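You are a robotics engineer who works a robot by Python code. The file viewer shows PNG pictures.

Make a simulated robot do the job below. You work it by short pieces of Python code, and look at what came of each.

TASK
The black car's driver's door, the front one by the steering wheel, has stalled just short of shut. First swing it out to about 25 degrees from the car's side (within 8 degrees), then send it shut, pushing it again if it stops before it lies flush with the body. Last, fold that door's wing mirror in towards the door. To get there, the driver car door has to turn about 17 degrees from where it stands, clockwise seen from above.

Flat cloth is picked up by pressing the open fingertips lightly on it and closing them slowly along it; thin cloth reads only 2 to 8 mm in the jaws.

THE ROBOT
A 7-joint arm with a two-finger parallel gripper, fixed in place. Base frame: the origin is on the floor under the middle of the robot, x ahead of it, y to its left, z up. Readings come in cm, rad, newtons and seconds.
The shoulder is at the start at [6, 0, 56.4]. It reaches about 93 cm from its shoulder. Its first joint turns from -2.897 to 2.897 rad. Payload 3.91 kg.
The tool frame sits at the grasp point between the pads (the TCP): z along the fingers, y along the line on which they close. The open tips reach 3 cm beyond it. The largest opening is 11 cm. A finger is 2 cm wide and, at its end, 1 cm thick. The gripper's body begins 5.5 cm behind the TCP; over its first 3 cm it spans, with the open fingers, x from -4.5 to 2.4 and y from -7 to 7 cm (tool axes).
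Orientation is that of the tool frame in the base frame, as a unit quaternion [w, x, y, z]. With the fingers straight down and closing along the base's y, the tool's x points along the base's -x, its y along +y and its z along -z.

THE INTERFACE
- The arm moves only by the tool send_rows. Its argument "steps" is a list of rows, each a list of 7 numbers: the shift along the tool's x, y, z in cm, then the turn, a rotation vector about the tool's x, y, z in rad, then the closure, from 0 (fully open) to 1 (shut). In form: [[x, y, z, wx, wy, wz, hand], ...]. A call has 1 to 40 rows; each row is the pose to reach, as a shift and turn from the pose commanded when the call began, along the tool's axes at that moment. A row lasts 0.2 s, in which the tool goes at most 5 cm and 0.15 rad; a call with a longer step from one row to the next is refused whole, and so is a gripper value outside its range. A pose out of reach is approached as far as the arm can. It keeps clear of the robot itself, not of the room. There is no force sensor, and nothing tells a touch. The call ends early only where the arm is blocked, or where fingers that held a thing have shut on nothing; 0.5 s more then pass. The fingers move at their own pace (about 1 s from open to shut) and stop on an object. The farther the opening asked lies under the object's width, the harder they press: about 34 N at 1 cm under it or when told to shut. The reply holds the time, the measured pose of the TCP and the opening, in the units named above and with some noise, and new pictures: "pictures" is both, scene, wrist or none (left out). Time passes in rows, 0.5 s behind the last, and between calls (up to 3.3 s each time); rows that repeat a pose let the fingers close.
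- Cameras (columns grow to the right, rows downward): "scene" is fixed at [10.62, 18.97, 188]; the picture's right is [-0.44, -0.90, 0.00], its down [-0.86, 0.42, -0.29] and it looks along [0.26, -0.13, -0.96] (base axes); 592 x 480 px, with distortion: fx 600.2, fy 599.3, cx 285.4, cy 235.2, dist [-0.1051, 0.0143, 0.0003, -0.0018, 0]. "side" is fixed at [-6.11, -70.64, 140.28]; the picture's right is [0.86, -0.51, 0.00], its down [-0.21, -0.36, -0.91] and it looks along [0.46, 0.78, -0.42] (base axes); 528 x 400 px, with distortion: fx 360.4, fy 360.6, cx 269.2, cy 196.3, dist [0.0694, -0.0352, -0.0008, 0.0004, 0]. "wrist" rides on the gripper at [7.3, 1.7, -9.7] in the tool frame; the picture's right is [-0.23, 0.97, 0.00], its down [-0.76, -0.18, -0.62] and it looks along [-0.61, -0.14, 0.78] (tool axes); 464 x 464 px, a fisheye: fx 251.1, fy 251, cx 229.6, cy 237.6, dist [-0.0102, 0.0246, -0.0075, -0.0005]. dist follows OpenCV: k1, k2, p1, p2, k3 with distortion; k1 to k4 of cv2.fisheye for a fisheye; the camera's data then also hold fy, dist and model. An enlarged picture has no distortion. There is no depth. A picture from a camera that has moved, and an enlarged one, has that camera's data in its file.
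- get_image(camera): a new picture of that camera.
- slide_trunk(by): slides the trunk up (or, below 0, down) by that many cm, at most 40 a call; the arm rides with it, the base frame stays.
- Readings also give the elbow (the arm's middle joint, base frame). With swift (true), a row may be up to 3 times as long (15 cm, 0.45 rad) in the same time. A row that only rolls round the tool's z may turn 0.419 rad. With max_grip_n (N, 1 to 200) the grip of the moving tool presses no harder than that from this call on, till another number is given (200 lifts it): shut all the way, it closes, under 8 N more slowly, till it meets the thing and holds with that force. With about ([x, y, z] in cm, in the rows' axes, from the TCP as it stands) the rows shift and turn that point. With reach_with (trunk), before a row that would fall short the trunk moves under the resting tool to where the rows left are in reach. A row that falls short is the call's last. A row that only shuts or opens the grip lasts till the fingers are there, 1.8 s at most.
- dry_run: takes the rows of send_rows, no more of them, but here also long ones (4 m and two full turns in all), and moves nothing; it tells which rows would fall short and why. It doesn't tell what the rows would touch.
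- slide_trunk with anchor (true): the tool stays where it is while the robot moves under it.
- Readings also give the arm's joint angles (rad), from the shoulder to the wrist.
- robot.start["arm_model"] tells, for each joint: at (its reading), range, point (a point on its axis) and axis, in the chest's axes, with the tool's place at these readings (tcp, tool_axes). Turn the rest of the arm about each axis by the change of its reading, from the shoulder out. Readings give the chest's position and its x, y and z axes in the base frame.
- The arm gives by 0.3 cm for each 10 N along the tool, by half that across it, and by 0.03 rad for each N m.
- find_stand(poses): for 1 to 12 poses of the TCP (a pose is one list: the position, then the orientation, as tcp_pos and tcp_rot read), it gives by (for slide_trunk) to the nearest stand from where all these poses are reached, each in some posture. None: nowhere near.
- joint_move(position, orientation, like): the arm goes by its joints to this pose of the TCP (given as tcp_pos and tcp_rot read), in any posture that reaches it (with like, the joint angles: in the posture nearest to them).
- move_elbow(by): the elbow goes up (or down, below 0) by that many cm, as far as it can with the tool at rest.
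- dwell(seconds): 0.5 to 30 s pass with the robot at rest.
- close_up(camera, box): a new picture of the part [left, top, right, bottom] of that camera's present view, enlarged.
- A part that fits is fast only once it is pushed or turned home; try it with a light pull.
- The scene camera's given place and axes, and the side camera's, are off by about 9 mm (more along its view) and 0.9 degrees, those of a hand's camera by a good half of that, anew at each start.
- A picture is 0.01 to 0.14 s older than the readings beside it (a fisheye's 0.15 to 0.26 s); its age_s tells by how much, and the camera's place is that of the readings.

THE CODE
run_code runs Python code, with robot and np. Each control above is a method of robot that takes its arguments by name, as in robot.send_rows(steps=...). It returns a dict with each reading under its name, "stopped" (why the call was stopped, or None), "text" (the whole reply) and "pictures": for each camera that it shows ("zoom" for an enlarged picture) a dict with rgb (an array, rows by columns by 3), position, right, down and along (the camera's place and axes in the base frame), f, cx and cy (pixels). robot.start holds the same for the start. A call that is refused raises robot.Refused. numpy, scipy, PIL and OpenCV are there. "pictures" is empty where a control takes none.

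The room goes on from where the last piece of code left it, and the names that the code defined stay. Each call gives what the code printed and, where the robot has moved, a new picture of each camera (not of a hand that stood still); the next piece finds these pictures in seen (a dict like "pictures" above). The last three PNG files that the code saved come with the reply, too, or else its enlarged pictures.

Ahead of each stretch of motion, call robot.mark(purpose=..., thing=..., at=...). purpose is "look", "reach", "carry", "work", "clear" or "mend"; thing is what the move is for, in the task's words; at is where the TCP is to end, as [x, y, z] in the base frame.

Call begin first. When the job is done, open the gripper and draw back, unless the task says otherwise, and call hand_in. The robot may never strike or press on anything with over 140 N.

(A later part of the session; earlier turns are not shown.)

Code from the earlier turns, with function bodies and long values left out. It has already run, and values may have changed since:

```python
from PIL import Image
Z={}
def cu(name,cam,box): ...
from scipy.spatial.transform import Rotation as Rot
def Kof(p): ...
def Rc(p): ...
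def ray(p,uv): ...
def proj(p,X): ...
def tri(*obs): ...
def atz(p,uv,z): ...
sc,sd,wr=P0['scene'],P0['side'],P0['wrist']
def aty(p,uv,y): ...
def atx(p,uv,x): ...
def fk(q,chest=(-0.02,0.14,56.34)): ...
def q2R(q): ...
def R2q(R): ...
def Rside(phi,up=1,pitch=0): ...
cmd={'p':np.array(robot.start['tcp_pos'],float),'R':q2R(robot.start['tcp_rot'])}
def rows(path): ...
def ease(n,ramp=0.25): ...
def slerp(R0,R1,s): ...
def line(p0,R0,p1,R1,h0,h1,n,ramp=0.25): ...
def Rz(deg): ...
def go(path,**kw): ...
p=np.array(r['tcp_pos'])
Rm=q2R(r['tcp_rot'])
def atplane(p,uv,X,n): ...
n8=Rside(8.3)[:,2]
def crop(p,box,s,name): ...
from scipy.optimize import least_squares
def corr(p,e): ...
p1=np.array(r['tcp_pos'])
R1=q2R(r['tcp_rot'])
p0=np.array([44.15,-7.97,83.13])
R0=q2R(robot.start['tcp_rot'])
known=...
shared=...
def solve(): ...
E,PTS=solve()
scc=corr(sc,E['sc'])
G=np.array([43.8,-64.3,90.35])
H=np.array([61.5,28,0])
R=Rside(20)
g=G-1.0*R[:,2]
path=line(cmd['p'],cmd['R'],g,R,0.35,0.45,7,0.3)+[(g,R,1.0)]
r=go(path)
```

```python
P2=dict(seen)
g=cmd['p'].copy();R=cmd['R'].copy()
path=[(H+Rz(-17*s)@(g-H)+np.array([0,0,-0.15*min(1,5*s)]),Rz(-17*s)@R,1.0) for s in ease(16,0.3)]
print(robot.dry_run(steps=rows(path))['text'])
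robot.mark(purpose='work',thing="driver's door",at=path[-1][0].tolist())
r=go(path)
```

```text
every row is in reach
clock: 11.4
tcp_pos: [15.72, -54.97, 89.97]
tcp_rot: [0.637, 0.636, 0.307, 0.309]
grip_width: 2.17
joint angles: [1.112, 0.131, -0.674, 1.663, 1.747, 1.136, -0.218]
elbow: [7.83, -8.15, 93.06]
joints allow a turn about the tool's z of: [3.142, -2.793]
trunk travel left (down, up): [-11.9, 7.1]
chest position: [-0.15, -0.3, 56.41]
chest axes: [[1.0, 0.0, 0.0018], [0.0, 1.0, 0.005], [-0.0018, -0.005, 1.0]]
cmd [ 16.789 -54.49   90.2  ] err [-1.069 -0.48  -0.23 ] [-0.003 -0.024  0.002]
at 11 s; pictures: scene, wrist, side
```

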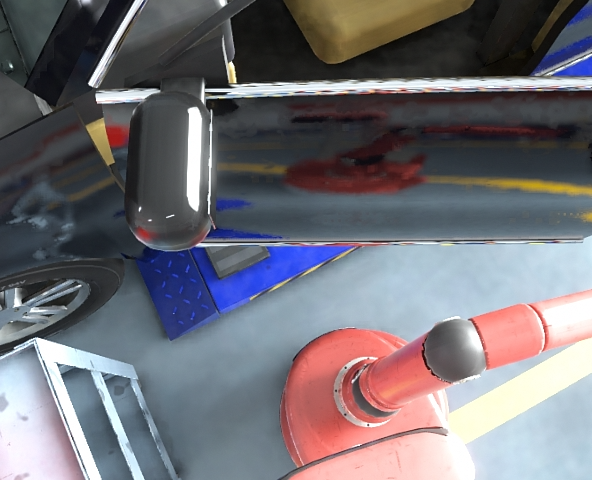

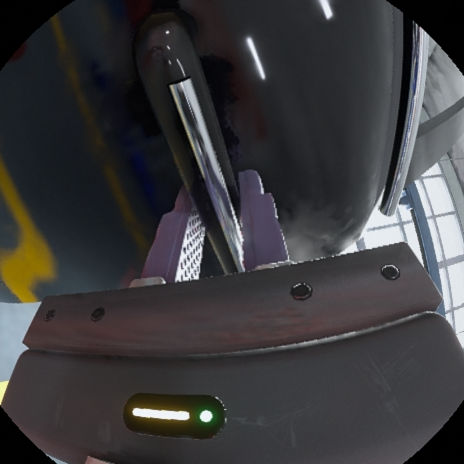

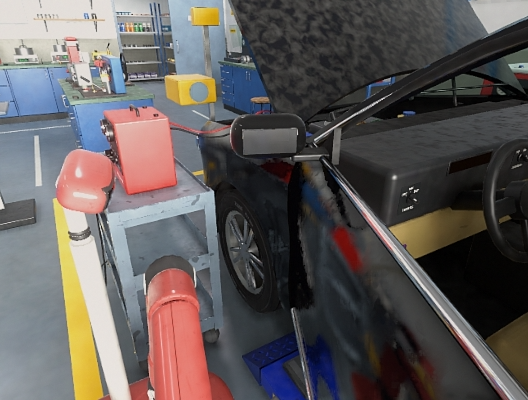

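```python
P3=dict(seen)
cu('sc_edge3','scene',[50,70,160,170])
cu('sc_mirror3','scene',[70,55,290,265])
cu('sd_mirror3','side',[220,95,360,200])
a,b=atz(scc,(200,244.5),35),atz(scc,(583,240),35);print(a,b,np.degrees(np.arctan2(a[0]-b[0],a[1]-b[1])))
for z in (104,):
    a,b=atz(scc,(97,96.5),z),atz(scc,(590,84),z);print(a,b,np.degrees(np.arctan2(a[0]-b[0],a[1]-b[1])))
    a,b=atz(scc,(82,100),z),atz(scc,(400,2),z);print(a,b,np.degrees(np.arctan2(a[0]-b[0],a[1]-b[1])))
```

```text
sc_edge3 (483, 592, 3) {'position': array([ 10.62,  18.97, 188.  ]), 'right': array([-0.44 , -0.898,  0.   ]), 'down': array([-0.86 ,  0.422, -0.287]), 'along': array([ 0.258, -0.126, -0.958]), 'f': 2790.8, 'cx': 1148.4, 'cy': 787.8, 'age_s': 0.031}
sc_mirror3 (483, 592, 3) {'position': array([ 10.62,  18.97, 188.  ]), 'right': array([-0.44 , -0.898,  0.   ]), 'down': array([-0.86 ,  0.422, -0.287]), 'along': array([ 0.258, -0.126, -0.958]), 'f': 1348.4, 'cx': 537.7, 'cy': 414.6, 'age_s': 0.031}
sd_mirror3 (399, 528, 3) {'position': array([ -6.11, -70.64, 140.28]), 'right': array([ 0.86, -0.51,  0.  ]), 'down': array([-0.212, -0.357, -0.91 ]), 'along': array([ 0.464,  0.782, -0.415]), 'f': 1363.5, 'cx': 186.0, 'cy': 382.9, 'age_s': 0.043}
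[58.687 21.615 35.   ] [ 14.471 -71.63   35.   ] 25.36978501680689
[ 66.425  25.51  104.   ] [ 34.112 -46.836 104.   ] 24.067756853888977
[ 66.938  27.884 104.   ] [ 60.936 -26.213 104.   ] 6.330906213632961
at 11 s; pictures: sc_edge3.png, sc_mirror3.png, sd_mirror3.png
```

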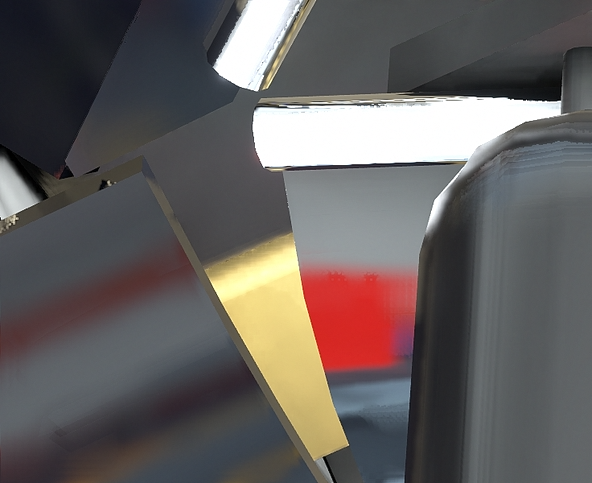

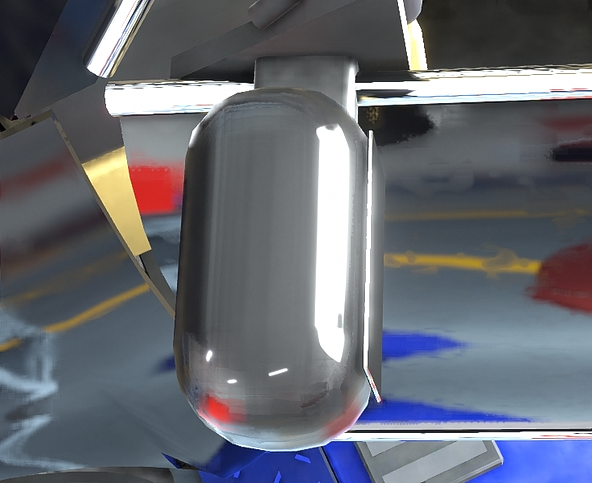

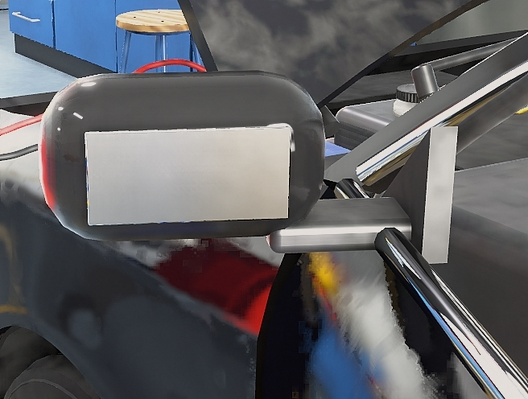

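```python
C=lambda n,c: corr(Z[n],E[c])
pairs=[(atz(C('sc_edge1','sc'),(210,180),102.5),atz(C('sc_edge3','sc'),(284,170),102.5)),
 (atz(scc,(546.5,130.5),34),atz(scc,(583,240),34)),
 (np.array([42.88,-64.25,90]),np.array([15.72,-54.97,90])),
 (atz(C('sc_mirror','sc'),(374,116),114.2),atz(C('sc_mirror3','sc'),(372,131),114.2))]
def f(x):
    h=np.array([x[0],x[1],0]);return np.concatenate([(h+Rz(-x[2])@(a-h)-b)[:2] for a,b in pairs])
s=least_squares(f,[60,28,17]);print(s.x,s.fun)
print(tri((C('sc_mirror3','sc'),(372,131)),(C('sd_mirror3','sd'),(290,126))))
print(tri((C('sc_mirror3','sc'),(368,371)),(C('sd_mirror3','sd'),(86,132))))
print(tri((C('sc_mirror3','sc'),(382,400)),(C('sd_mirror3','sd'),(89,225))))
H=np.array([s.x[0],s.x[1],0]);TH0=8.2;TH1=TH0+s.x[2]
def closed(X,th): return H+Rz(th)@(np.array(X)-H)
for n in ['chrome','standoff','corner','lowtrim','lowtrimrear','glass_in']: print(n,closed(PTS[n],TH0))
```

```text
[59.179 29.719 17.277] [-0.149  0.315 -0.234 -0.183 -0.013 -0.199  0.397  0.067]
(array([ 50.661,  11.179, 114.189]), [0.15, 0.15])
(array([ 37.039,  17.525, 114.164]), [0.33, 0.33])
(array([ 37.179,  17.445, 107.232]), [0.12, 0.12])
chrome [ 56.015 -58.942  90.571]
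standoff [ 60.739 -57.167  90.129]
corner [ 57.656 -57.723  90.033]
lowtrim [62.482 26.257 34.336]
lowtrimrear [ 62.648 -82.032  33.611]
glass_in [ 59.55    9.564 114.171]
at 11 s; pictures: none, as the robot has not moved
```

```python
from scipy.interpolate import CubicSpline
def opened(X,th): return H+Rz(-th)@(np.array(X,float)-H)
def spline(pts,n,ramp=0.25):
    pts=np.array(pts,float);d=np.r_[0,np.cumsum(np.linalg.norm(np.diff(pts,axis=0),axis=1))]
    cs=CubicSpline(d/d[-1],pts,bc_type='natural');ss=ease(n,ramp);return cs(ss),ss
pm=np.array(r['tcp_pos'])+[0.1,0.2,0.1];Rg=cmd['R'].copy()
c0=closed(pm,TH1);print(c0)
pp,ss=spline([c0,c0+[-3,0.7,0],(50.8,-62.5,89.9),(50.3,-55,87.8),(52.3,-47.8,85.5),(55.4,-45.5,85)],10,0.2)
pathA=[(pm,Rg,1.0),(pm,Rg,0.55)]+[(opened(x,TH1),slerp(Rg,Rside(24),s_),0.55 if s_<0.3 else 1.0) for x,s_ in zip(pp,ss)]
print(np.c_[pp,ss])
cpt=np.array([57.4,-45.5,85]);rad=np.linalg.norm((cpt-H)[:2])
shove=[(opened(cpt,TH1-np.degrees(d/rad)),Rside(24-14*max(d,0)/27),1.0) for d in (-1,0.2,2.7,8.2,17.2,27.2,27.2)]
print(robot.dry_run(steps=rows(pathA+shove+[(cpt+[2.5,0,0],Rside(8),1.0)]))['text'])
```

```text
[ 56.38  -65.205  90.07 ]
[[ 55.579 -65.084  90.074   0.031]
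 [ 53.237 -64.443  90.068   0.125]
 [ 50.738 -62.41   89.886   0.25 ]
 [ 49.895 -59.546  89.226   0.375]
 [ 50.131 -56.275  88.221   0.5  ]
 [ 50.54  -52.929  87.108   0.625]
 [ 51.165 -49.845  86.1     0.75 ]
 [ 52.729 -47.357  85.387   0.875]
 [ 54.682 -45.936  85.082   0.969]
 [ 55.4   -45.5    85.      1.   ]]
every row is in reach
at 11 s; pictures: scene, wrist, side
```

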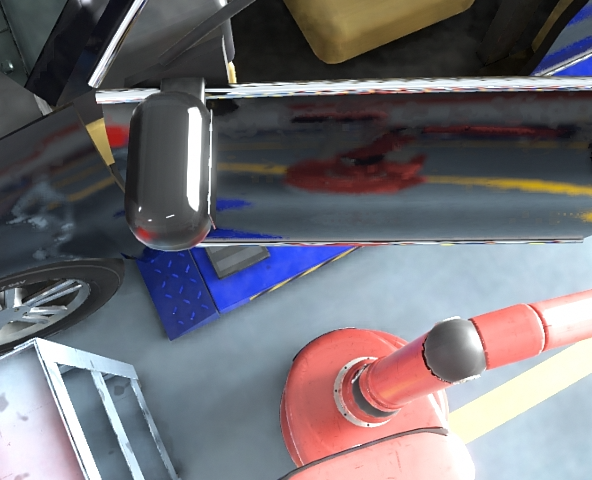

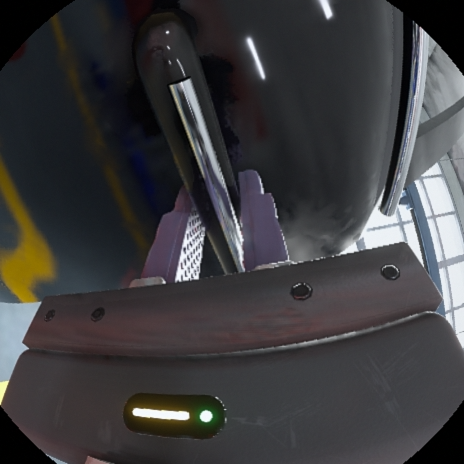

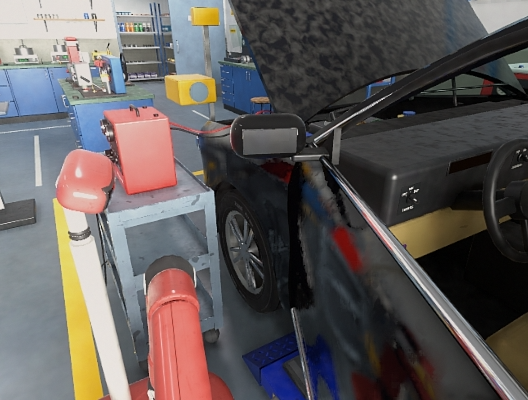

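```python
robot.mark(purpose='clear',thing="driver's door handle",at=pm.tolist())
r=go(pathA[:2])
```

```text
clock: 13.1
tcp_pos: [15.72, -54.69, 90.04]
tcp_rot: [0.634, 0.633, 0.313, 0.316]
grip_width: 4.98
joint angles: [1.126, 0.145, -0.679, 1.653, 1.747, 1.178, -0.209]
elbow: [7.21, -8.64, 92.93]
joints allow a turn about the tool's z of: [3.142, -2.793]
trunk travel left (down, up): [-11.9, 7.1]
chest position: [-0.0, -0.01, 56.41]
chest axes: [[1.0, 0.0, 0.0004], [0.0, 1.0, 0.001], [-0.0004, -0.001, 1.0]]
cmd [ 15.82 -54.77  90.07] err [-0.1   0.08 -0.03] [-0.003 -0.003  0.003]
at 13 s; pictures: scene, wrist, side
```

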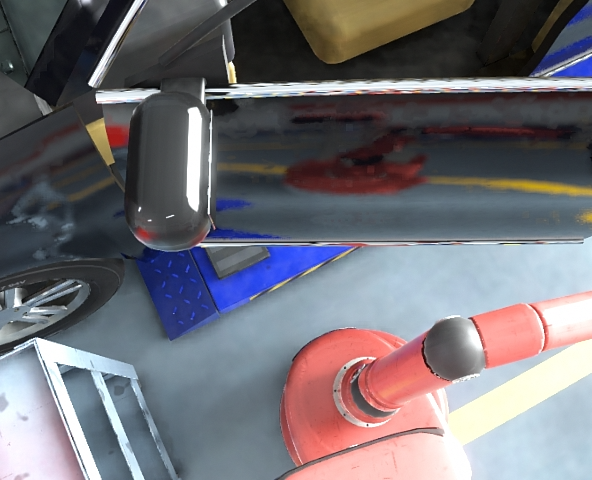

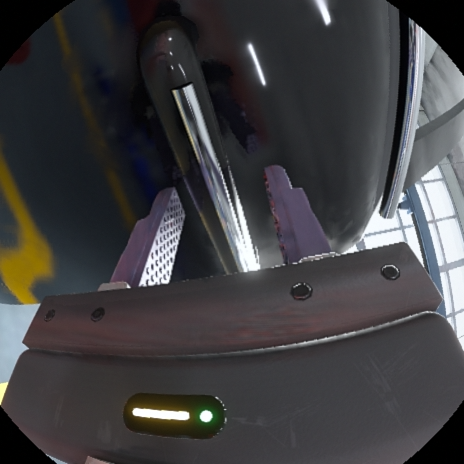

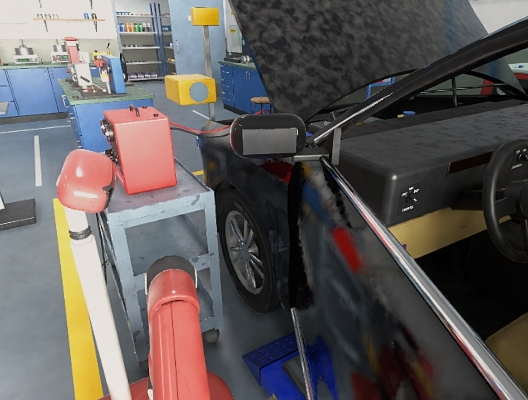

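```python
robot.mark(purpose='reach',thing="driver's door panel",at=pathA[-1][0].tolist())
r=go(pathA[2:])
```

```text
clock: 16.1
tcp_pos: [23.24, -36.62, 84.87]
tcp_rot: [0.594, 0.593, 0.383, 0.385]
grip_width: 0.01
joint angles: [1.018, -0.284, -0.487, 2.182, 1.646, 1.054, -0.412]
elbow: [0.64, 5.22, 93.21]
joints allow a turn about the tool's z of: [3.316, -2.618]
trunk travel left (down, up): [-11.9, 7.1]
chest position: [-0.09, -0.09, 56.43]
chest axes: [[1.0, 0.0, 0.0005], [0.0, 1.0, -0.0002], [-0.0005, 0.0002, 1.0]]
cmd [ 23.412 -36.56   85.   ] err [-0.172 -0.06  -0.13 ] [-0.003 -0.003  0.002]
at 16 s; pictures: scene, wrist, side
```

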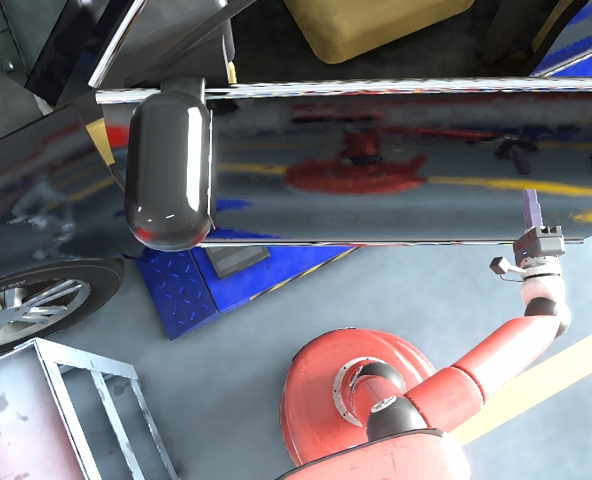

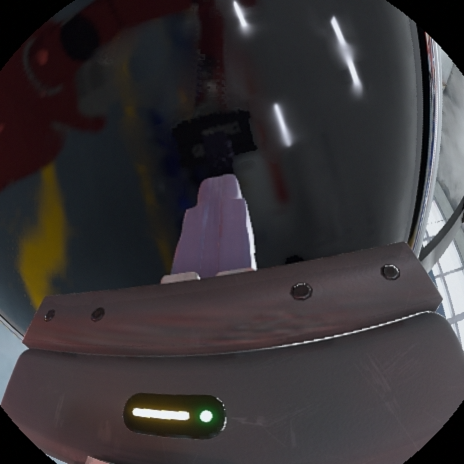

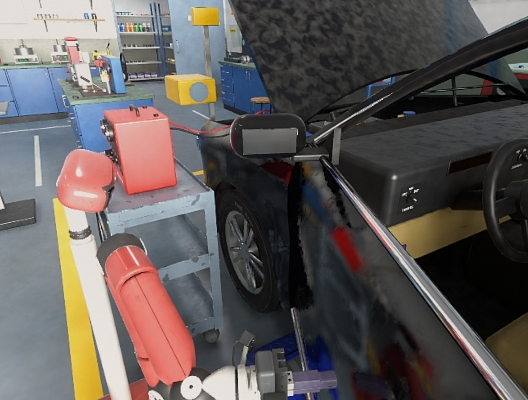

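```python
P4=dict(seen)
shove=[(opened(cpt,TH1-np.degrees(d/rad)),Rside(24-14*max(d,0)/27.5),1.0) for d in (-1,0.05,1.3,3.9,9.3,18,27.5)]
robot.mark(purpose='work',thing="driver's door",at=shove[-1][0].tolist())
r=go(shove,swift=True,pictures='scene')
Image.fromarray(r['pictures']['scene']['rgb']).save('after_shove.png')
```

```text
clock: 18.0
tcp_pos: [51.67, -45.3, 85.16]
tcp_rot: [0.54, 0.541, 0.457, 0.455]
grip_width: 0.01
joint angles: [0.789, 0.305, -0.307, 1.553, 1.861, 0.965, -0.335]
elbow: [15.62, -11.29, 90.93]
joints allow a turn about the tool's z of: [3.316, -2.618]
trunk travel left (down, up): [-11.9, 7.1]
chest position: [0.14, -0.05, 56.39]
chest axes: [[1.0, -0.0001, -0.0015], [0.0001, 1.0, 0.0011], [0.0015, -0.0011, 1.0]]
cmd [ 51.457 -45.124  85.   ] err [ 0.213 -0.176  0.16 ] [ 0.003  0.005 -0.001]
at 18 s; pictures: scene, wrist, side, after_shove.png
```

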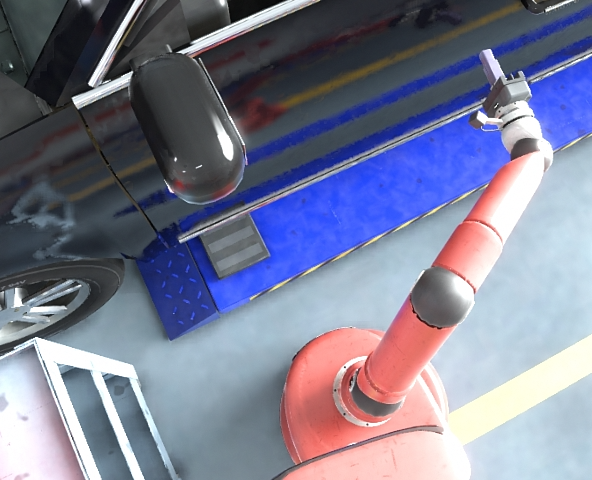

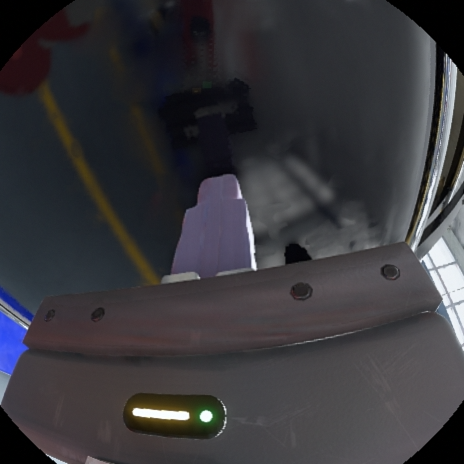

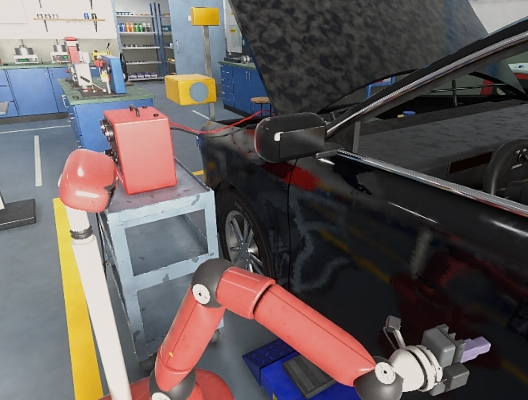

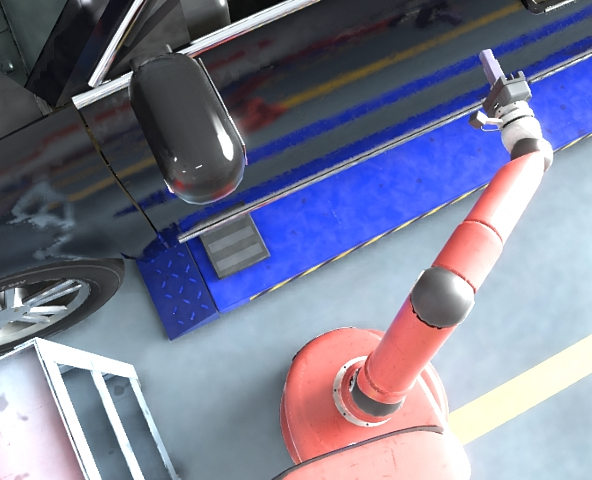

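```python
P5=dict(seen)
cu('sc_edge5','scene',[10,50,170,190])
cu('w_top5','wrist',[370,130,464,290])
cu('sc_rear5','scene',[480,0,592,160])
```

```text
sc_edge5 (483, 592, 3) {'position': array([ 10.62,  18.97, 188.  ]), 'right': array([-0.44 , -0.898,  0.   ]), 'down': array([-0.86 ,  0.422, -0.287]), 'along': array([ 0.258, -0.126, -0.958]), 'f': 1982.8, 'cx': 956.0, 'cy': 632.7, 'age_s': 0.025}
w_top5 (464, 464, 3) {'position': array([ 43.18, -36.52,  86.89]), 'right': array([-0.036, -0.223,  0.974]), 'down': array([-0.742, -0.647, -0.176]), 'along': array([ 0.669, -0.729, -0.142]), 'f': 470.7, 'cx': -264.7, 'cy': 319.6, 'age_s': 0.174}
sc_rear5 (483, 592, 3) {'position': array([ 10.62,  18.97, 188.  ]), 'right': array([-0.44 , -0.898,  0.   ]), 'down': array([-0.86 ,  0.422, -0.287]), 'along': array([ 0.258, -0.126, -0.958]), 'f': 1694.6, 'cx': -323.5, 'cy': 698.2, 'age_s': 0.025}
at 18 s; pictures: sc_edge5.png, w_top5.png, sc_rear5.png
```

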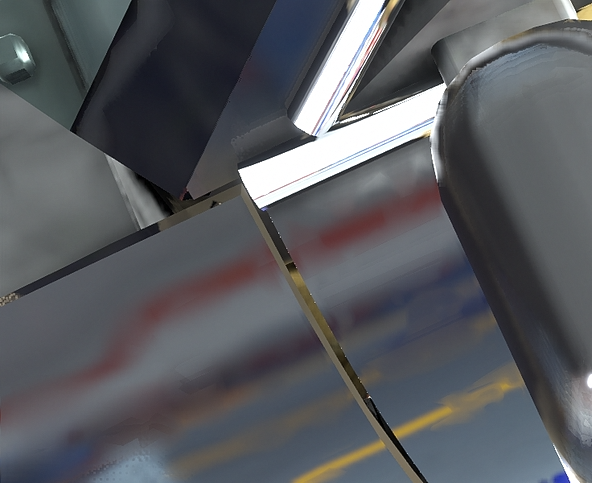

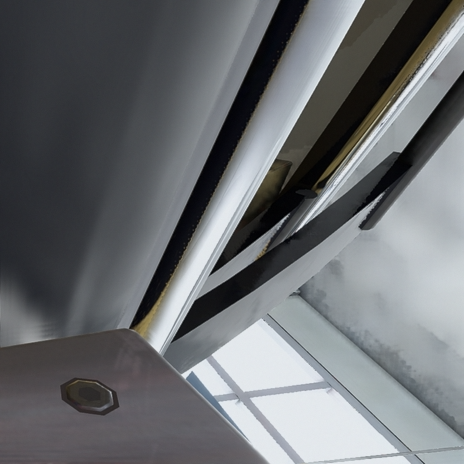

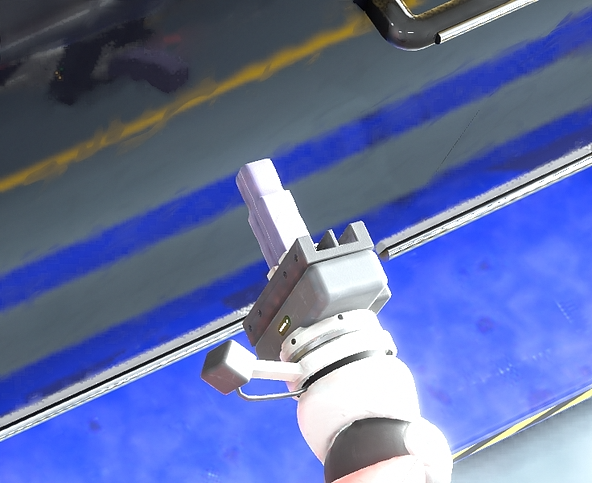

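```python
cu('w_low5','wrist',[0,270,70,380])
cu('sc_mirror5','scene',[90,25,290,215])
cu('sd_mirror5','side',[240,95,380,200])
```

```text
w_low5 (464, 464, 3) {'position': array([ 43.18, -36.52,  86.89]), 'right': array([-0.036, -0.223,  0.974]), 'down': array([-0.742, -0.647, -0.176]), 'along': array([ 0.669, -0.729, -0.142]), 'f': 575.9, 'cx': 889.9, 'cy': -87.2, 'age_s': 0.174}
sc_mirror5 (483, 592, 3) {'position': array([ 10.62,  18.97, 188.  ]), 'right': array([-0.44 , -0.898,  0.   ]), 'down': array([-0.86 ,  0.422, -0.287]), 'along': array([ 0.258, -0.126, -0.958]), 'f': 1482.9, 'cx': 536.9, 'cy': 532.5, 'age_s': 0.025}
sd_mirror5 (399, 528, 3) {'position': array([ -6.11, -70.64, 140.28]), 'right': array([ 0.86, -0.51,  0.  ]), 'down': array([-0.212, -0.357, -0.91 ]), 'along': array([ 0.464,  0.782, -0.415]), 'f': 1366.8, 'cx': 110.4, 'cy': 383.3, 'age_s': 0.038}
at 18 s; pictures: w_low5.png, sc_mirror5.png, sd_mirror5.png
```

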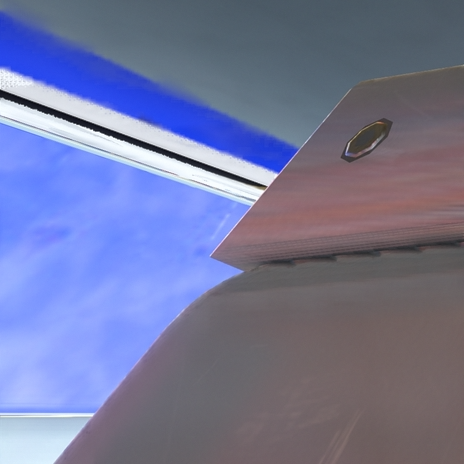

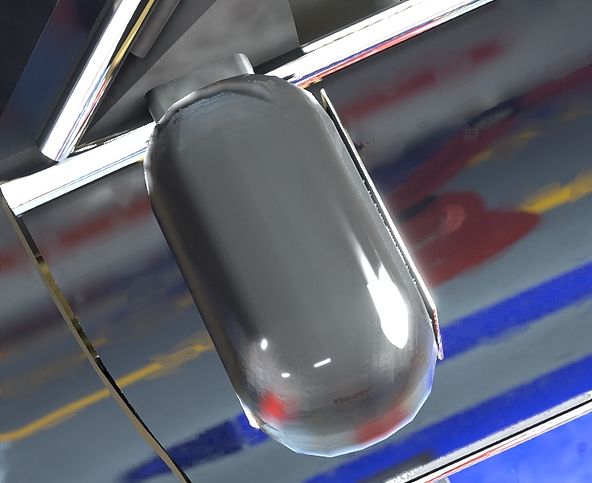

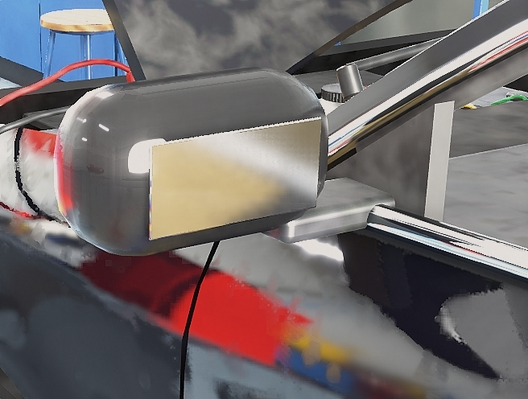

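```python
p_=cu('sc_rear5b','scene',[450,20,580,125])
c=C('sc_rear5','sc')
for uv in [(0,436),(120,381),(243,323),(392,254),(500,204),(590,162)]: print(atz(c,uv,34))
print('chrome now',atz(c,(440,39),90.57),'expected shut',closed(PTS['chrome'],TH0))
cu('sc_rear5c','scene',[515,20,590,90])
```

```text
sc_rear5b (483, 592, 3) {'position': array([ 10.62,  18.97, 188.  ]), 'right': array([-0.44 , -0.898,  0.   ]), 'down': array([-0.86 ,  0.422, -0.287]), 'along': array([ 0.258, -0.126, -0.958]), 'f': 2517.3, 'cx': -700.0, 'cy': 947.7, 'age_s': 0.025}
[ 61.577 -40.336  34.   ]
[ 61.559 -53.965  34.   ]
[ 61.697 -68.305  34.   ]
[ 61.745 -85.999  34.   ]
[ 61.779 -99.1    34.   ]
[  61.841 -110.224   34.   ]
chrome now [ 55.272 -58.923  90.57 ] expected shut [ 56.015 -58.942  90.571]
sc_rear5c (483, 592, 3) {'position': array([ 10.62,  18.97, 188.  ]), 'right': array([-0.44 , -0.898,  0.   ]), 'down': array([-0.86 ,  0.422, -0.287]), 'along': array([ 0.258, -0.126, -0.958]), 'f': 3783.1, 'cx': -1451.5, 'cy': 1421.6, 'age_s': 0.025}
at 18 s; pictures: sc_rear5b.png, sc_rear5c.png
```

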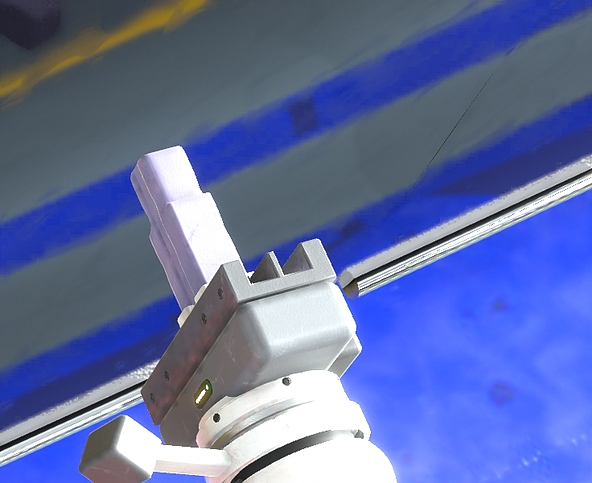

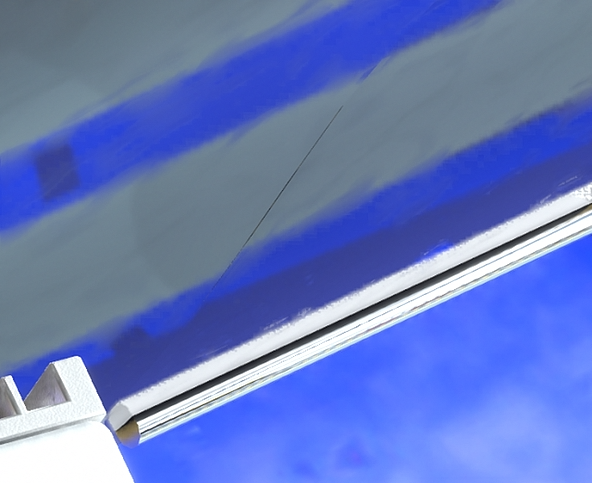

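```python
TH0=7.8;TH1=TH0+17.28
sil=[(C('sc_mirror5','sc'),0,[(145,172),(150,140),(165,113),(205,88),(245,74),(280,78),(310,97),(165,235),(205,325),(240,395),(265,433),(295,451),(330,457),(375,445),(410,420),(431,385),(435,355)]),
 (C('sd_mirror5','sd'),0,[(54,170),(60,125),(78,96),(110,83),(190,74),(265,68),(295,76),(320,103),(328,150),(322,192),(60,210),(82,240),(120,256),(150,254),(220,241)]),
 (C('sc_mirror3','sc'),TH1,[(186,155),(200,121),(235,95),(275,88),(320,92),(355,120),(179,250),(174,345),(182,388),(205,422),(240,445),(280,451),(325,444),(358,418)]),
 (C('sd_mirror3','sd'),TH1,[(39,160),(43,115),(62,86),(95,74),(170,72),(255,71),(290,79),(315,103),(325,150),(318,197),(46,203),(68,230),(100,240),(180,239)])]
def sdf(X,m):
    c,h,rr=m[:3],m[3:6],m[6];q=np.abs(X-c)-(h-rr);return np.linalg.norm(np.maximum(q,0),axis=-1)+np.minimum(q.max(-1),0)-rr
def res(m):
    out=[]
    for p_,th,uvs in sil:
        for uv in uvs:
            o,d=ray(p_,uv);o=closed(o,th);d=Rz(th)@d
            out.append(sdf(o+np.linspace(60,140,1601)[:,None]*d,m).min())
    out.append(2*(m[1]-m[4]-9.9))
    return np.array(out)
s=least_squares(res,[51,15,111,10.5,5,6,4.5]);MM=s.x;print(MM,np.abs(s.fun).max())
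a,b=C('sc_mirror5','sc'),C('sd_mirror5','sd')
print('glass',tri((a,(323,90)),(b,(321,118))),tri((a,(436,318)),(b,(152,146))),tri((a,(441,358)),(b,(150,240))))
print('base inner rear',tri((a,(244,53)),(b,(393,197))))
print(atz(a,(146,93),105.3),atz(a,(244,53),105.3))
b3=C('sd_mirror3','sd')
for uv in [(268,240),(411,215),(411,248),(275,252)]:
    print(closed(atplane(b3,uv,opened((60,11.5,0),TH1),Rz(-TH1)@[0,1,0]),TH1))
cu('sd_base5','side',[295,125,365,178])
```

```text
[ 51.774  15.337 110.535  11.      5.568   6.203   4.823] 0.41249916127330266
glass (array([ 59.054,   9.421, 114.01 ]), [0.17, 0.17]) (array([ 43.858,   9.45 , 113.93 ]), [0.46, 0.46]) (array([ 44.13 ,   9.521, 107.129]), [0.14, 0.14])
base inner rear (array([ 69.123,  11.789, 105.662]), [0.09, 0.09])
[ 69.326  18.493 105.3  ] [ 69.28  11.8  105.3 ]
[ 58.361  11.5   104.805]
[ 69.508  11.5   106.41 ]
[ 69.686  11.5   103.708]
[ 58.93   11.5   103.803]
sd_base5 (399, 528, 3) {'position': array([ -6.11, -70.64, 140.28]), 'right': array([ 0.86, -0.51,  0.  ]), 'down': array([-0.212, -0.357, -0.91 ]), 'along': array([ 0.464,  0.782, -0.415]), 'f': 2722.8, 'cx': -193.1, 'cy': 536.3, 'age_s': 0.038}
at 18 s; pictures: sd_base5.png
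```

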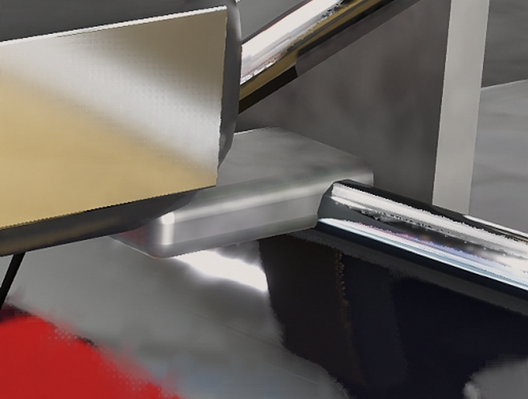

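```python
def ik_path(q,path,chest):
    q=np.array(q,float);out=[]
    for p_,R_,h in path:
        for it in range(30):
            x,Rm_,pts=fk(q,chest);e=np.r_[(np.array(p_)-x)/30,Rot.from_matrix(R_@Rm_.T).as_rotvec()]
            if np.linalg.norm(e)<1e-4: break
            J=np.zeros((6,7))
            for j in range(7):
                dq=q.copy();dq[j]+=1e-4;x2,R2,_=fk(dq,chest);J[:,j]=np.r_[(x2-x)/30,Rot.from_matrix(R2@Rm_.T).as_rotvec()]/1e-4
            st=J.T@np.linalg.solve(J@J.T+1e-4*np.eye(6),e);q+=st*min(1,0.1/np.abs(st).max())
        out.append(np.r_[q,pts[3],pts[5]])
    return np.array(out)
sdc=corr(sd,E['sd'])
print('head',[aty(sdc,(86,180),y) for y in (0,10,20)],[atz(scc,(370,440),z) for z in (110,120)])
PV=np.array([61.5,15.15,0]);ZM=110.5
def foldpose(al,R_,gap=0,rr=14.5):
    n=Rz(al)@np.array([0,1.,0]);c=PV+Rz(al)@np.array([-rr,5.5+gap,ZM])
    cs=np.array([R_@np.array([a,b,3]) for a in (-.9,.9) for b in (-.9,.9)])
    tip=R_@np.array([0,0,3.]);d=(tip@n)-(cs@n).min()
    return c+d*n-tip
def rollz(d): return Rot.from_euler('z',d,degrees=True).as_matrix()
np.set_printoptions(precision=2,linewidth=160)
for roll,pitch in [(0,0),(0,-20),(-90,0)]:
    Rf=lambda phi: Rside(phi,1,pitch)@rollz(roll)
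    pre=foldpose(0,Rf(25),2.5)
    pp,ss=spline([cmd['p'],(43,-25,92.5),(35.5,0,103.5),(33.8,15,108.5),(37,24,pre[2]),pre],24,0.18)
    pathB=[(x,slerp(cmd['R'],Rf(25),s_),1.0) for x,s_ in zip(pp,ss)]
    fold=[(foldpose(al,Rf(25-10*al/75)),Rf(25-10*al/75),1.0) for al in np.arange(0,91,15)]
    print(roll,pitch,robot.dry_run(steps=rows(pathB+fold))['text'])
    o=ik_path(r['joint angles'],pathB+fold,r['chest position']);print(o[list(range(2,24,3))+list(range(24,31))])
```

```text
head [array([ -3.013,  -0.   , 114.318]), array([ -2.653,  10.   , 110.699]), array([ -2.294,  20.   , 107.08 ])] [array([  2.88 ,  11.709, 110.   ]), array([  3.897,  12.67 , 120.   ])]
0 0 every row is in reach
[[  0.75   0.17  -0.3    1.7    1.86   0.9   -0.38  12.62  -7.74  92.68  29.61 -37.41  86.37]
 [  0.66  -0.16  -0.23   1.95   1.8    0.69  -0.35   3.55   0.71  93.96  25.29 -26.17  90.2 ]
 [  0.64  -0.48  -0.06   2.06   1.56   0.42  -0.02  -5.35   8.01  91.35  21.25 -14.09  94.89]
 [  0.92  -0.74   0.23   2.     1.14   0.49   0.65  -6.84  18.32  86.59  18.01  -1.95 100.02]
 [  1.17  -0.95   0.34   1.82   0.97   0.75   1.09  -3.86  26.59  81.02  15.5   10.19 104.78]
 [  1.34  -1.06   0.38   1.5    0.88   1.02   1.45   0.29  30.28  77.86  14.86  23.38 108.67]
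 [  1.56  -1.03   0.48   1.1    0.86   1.18   1.74   7.39  30.19  78.71  20.82  33.38 110.62]
 [  1.67  -1.     0.55   1.     0.88   1.16   1.8   10.98  29.34  79.34  25.71  33.9  110.5 ]
 [  1.65  -1.     0.56   1.09   0.89   1.11   1.74  10.37  29.42  79.36  25.71  31.4  110.5 ]
 [  1.57  -0.98   0.54   1.24   0.91   1.02   1.6    7.99  29.25  79.89  24.27  26.58 110.5 ]
 [  1.52  -0.94   0.55   1.35   0.95   0.93   1.47   6.45  28.21  81.21  23.98  21.57 110.5 ]
 [  1.48  -0.87   0.57   1.42   0.98   0.85   1.35   5.8   26.44  83.1   24.87  16.72 110.5 ]
 [  1.48  -0.78   0.62   1.44   1.02   0.77   1.24   6.05  24.09  85.25  26.85  12.31 110.5 ]
 [  1.51  -0.68   0.71   1.42   1.05   0.71   1.16   7.19  21.38  87.3   29.74   8.65 110.5 ]
 [  1.57  -0.59   0.82   1.37   1.06   0.65   1.11   8.82  18.68  88.92  32.91   5.94 110.5 ]]
0 -20 every row is in reach
[[  0.75   0.17  -0.3    1.71   1.89   0.91  -0.4   12.66  -7.8   92.66  29.61 -37.42  86.01]
 [  0.67  -0.16  -0.23   1.98   1.94   0.73  -0.48   3.74   0.58  93.97  25.33 -26.2   88.84]
 [  0.62  -0.48  -0.07   2.13   1.98   0.46  -0.45  -5.49   7.87  91.33  21.39 -14.15  92.36]
 [  0.48  -0.71   0.11   2.12   1.88   0.08  -0.24 -12.91  10.26  87.22  18.3   -2.06  96.33]
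 [  0.27  -0.75   0.34   1.98   1.96  -0.4   -0.27 -15.71   7.13  86.24  15.97   9.96 100.27]
 [  0.4   -0.69   0.71   1.72   2.03  -0.71  -0.25 -12.78  10.57  87.19  15.59  23.06 102.94]
 [  0.81  -0.59   1.16   1.44   2.    -0.85  -0.17  -4.99  16.56  88.3   21.98  32.98 102.87]
 [  1.02  -0.57   1.29   1.37   1.98  -0.81  -0.12  -1.03  18.4   88.41  26.99  33.42 102.47]
 [  0.96  -0.56   1.21   1.43   1.94  -0.77  -0.09  -1.95  17.38  88.77  26.99  30.92 102.47]
 [  0.8   -0.57   1.     1.56   1.89  -0.65  -0.04  -4.65  15.38  89.    25.52  26.2  102.47]
 [  0.72  -0.59   0.84   1.66   1.83  -0.51   0.01  -6.1   14.23  89.02  25.18  21.27 102.47]
 [  0.73  -0.59   0.73   1.72   1.74  -0.35   0.11  -6.01  13.97  89.16  26.01  16.45 102.47]
 [  0.85  -0.58   0.69   1.74   1.52  -0.16   0.37  -4.11  15.06  89.32  27.94  12.05 102.47]
 [  0.71  -0.43   0.63   1.71   1.13  -0.23   0.64  -2.21   9.97  91.72  30.81   8.36 102.47]
 [  0.59  -0.3    0.56   1.66   0.93  -0.27   0.75   0.5    6.04  93.13  33.99   5.62 102.47]]
-90 0 every row is in reach
[[  0.74   0.17  -0.3    1.69   1.84   0.9   -0.44  12.63  -7.73  92.67  29.6  -37.46  86.58]
 [  0.66  -0.16  -0.24   1.93   1.72   0.68  -0.58   3.53   0.67  93.95  25.27 -26.28  90.89]
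 [  0.67  -0.48  -0.04   2.03   1.4    0.45  -0.4   -4.9    8.29  91.42  21.26 -14.18  95.9 ]
 [  0.92  -0.73   0.23   1.97   1.01   0.54  -0.01  -6.61  18.    86.88  18.04  -1.95 101.14]
 [  1.1   -0.91   0.35   1.78   0.82   0.75   0.17  -5.25  24.95  82.12  15.56  10.26 105.78]
 [  1.23  -1.     0.44   1.47   0.69   0.98   0.29  -2.27  28.4   79.53  14.91  23.49 109.36]
 [  1.45  -0.96   0.61   1.09   0.64   1.11   0.35   4.74  28.91  80.35  20.84  33.42 110.83]
 [  1.56  -0.94   0.7    1.     0.64   1.09   0.32   8.33  28.4   80.9   25.71  33.9  110.5 ]
 [  1.53  -0.93   0.69   1.09   0.64   1.03   0.27   7.45  28.3   81.08  25.71  31.4  110.5 ]
 [  1.44  -0.91   0.66   1.24   0.65   0.92   0.15   4.62  27.62  81.84  24.27  26.58 110.5 ]
 [  1.36  -0.86   0.65   1.35   0.67   0.82   0.04   2.82  26.06  83.28  23.98  21.58 110.5 ]
 [  1.31  -0.78   0.65   1.42   0.69   0.73  -0.07   2.09  23.8   85.21  24.87  16.72 110.5 ]
 [  1.29  -0.68   0.68   1.44   0.71   0.64  -0.16   2.44  21.05  87.34  26.85  12.31 110.5 ]
 [  1.31  -0.58   0.74   1.42   0.72   0.57  -0.23   3.81  18.02  89.32  29.74   8.65 110.5 ]
 [  1.36  -0.48   0.85   1.37   0.71   0.52  -0.27   5.75  15.12  90.84  32.91   5.94 110.5 ]]
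at 18 s; pictures: scene, wrist, side
```

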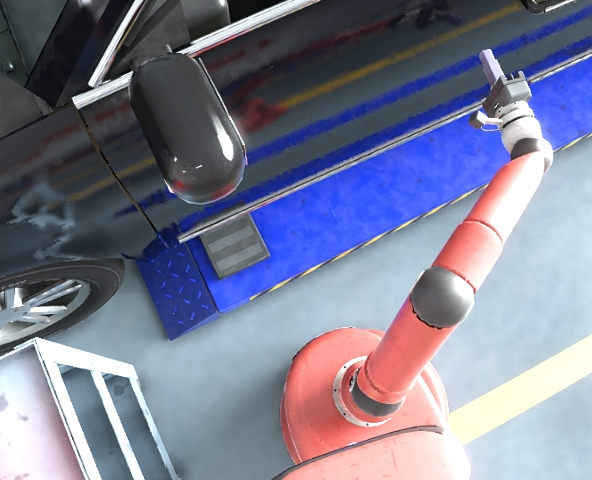

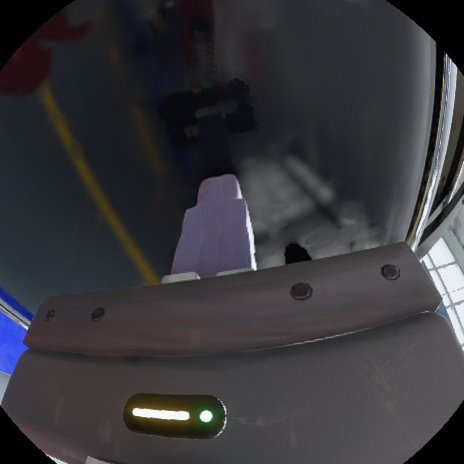

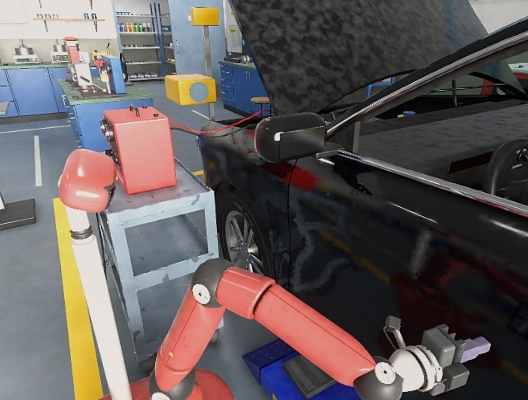

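```python
cu('sd_head','side',[20,130,230,300])
cu('sc_head','scene',[250,330,490,480])
print('cart corner',tri((scc,(37,339)),(sdc,(213,191))))
print('cart edge',atz(scc,(88,479),85),atz(sdc,(107,212),85))
for z in (112,116): print(z,[atz(scc,uv,z) for uv in [(277,478),(330,452),(400,433),(440,429),(465,460)]])
for uv in [(80,235),(100,320),(118,398)]: print([aty(sdc,uv,y) for y in (0,10,15)])
# does a least-motion model follow the arm's own choice of posture?
pth=line(p0,R0,[34.765,-61.011,91.1],Rside(20),0,0,22,0.2)
print(ik_path(robot.start['joint angles'],pth,r['chest position'])[-1])
print(ik_path([1.018,-0.284,-0.487,2.182,1.646,1.054,-0.412],shove,r['chest position'])[-1])
```

```text
sd_head (399, 528, 3) {'position': array([ -6.11, -70.64, 140.28]), 'right': array([ 0.86, -0.51,  0.  ]), 'down': array([-0.21, -0.36, -0.91]), 'along': array([ 0.46,  0.78, -0.42]), 'f': 850.8, 'cx': 597.3, 'cy': 155.8, 'age_s': 0.038}
sc_head (483, 592, 3) {'position': array([ 10.62,  18.97, 188.  ]), 'right': array([-0.44, -0.9 ,  0.  ]), 'down': array([-0.86,  0.42, -0.29]), 'along': array([ 0.26, -0.13, -0.96]), 'f': 1436.2, 'cx': 85.7, 'cy': -149.9, 'age_s': 0.025}
cart corner (array([41.27, 54.47, 80.81]), [0.22, 0.22])
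cart edge [14.68 53.47 85.  ] [ 2.4  47.87 85.  ]
112 [array([  4.09,  23.85, 112.  ]), array([  3.99,  16.85, 112.  ]), array([  2.17,   8.26, 112.  ]), array([  0.37,   3.67, 112.  ]), array([ -4.21,   2.71, 112.  ])]
116 [array([  4.44,  23.6 , 116.  ]), array([  4.34,  16.97, 116.  ]), array([  2.63,   8.84, 116.  ]), array([  0.92,   4.49, 116.  ]), array([ -3.42,   3.58, 116.  ])]
[array([ -6.12,   0.  , 103.78]), array([-6.21, 10.  , 98.64]), array([-6.25, 15.  , 96.07])]
[array([-6.44,  0.  , 83.  ]), array([-6.57, 10.  , 74.87]), array([-6.64, 15.  , 70.8 ])]
[array([-6.73,  0.  , 59.05]), array([-6.91, 10.  , 47.47]), array([-7.  , 15.  , 41.68])]
[  1.06   0.51  -0.57   1.14   1.84   1.22  -0.    14.5  -19.43  87.58  15.51 -54.    91.1 ]
[  0.8    0.3   -0.28   1.57   1.87   0.95  -0.35  15.32 -11.29  91.13  31.28 -41.57  85.  ]
at 18 s; pictures: sd_head.png, sc_head.png
```

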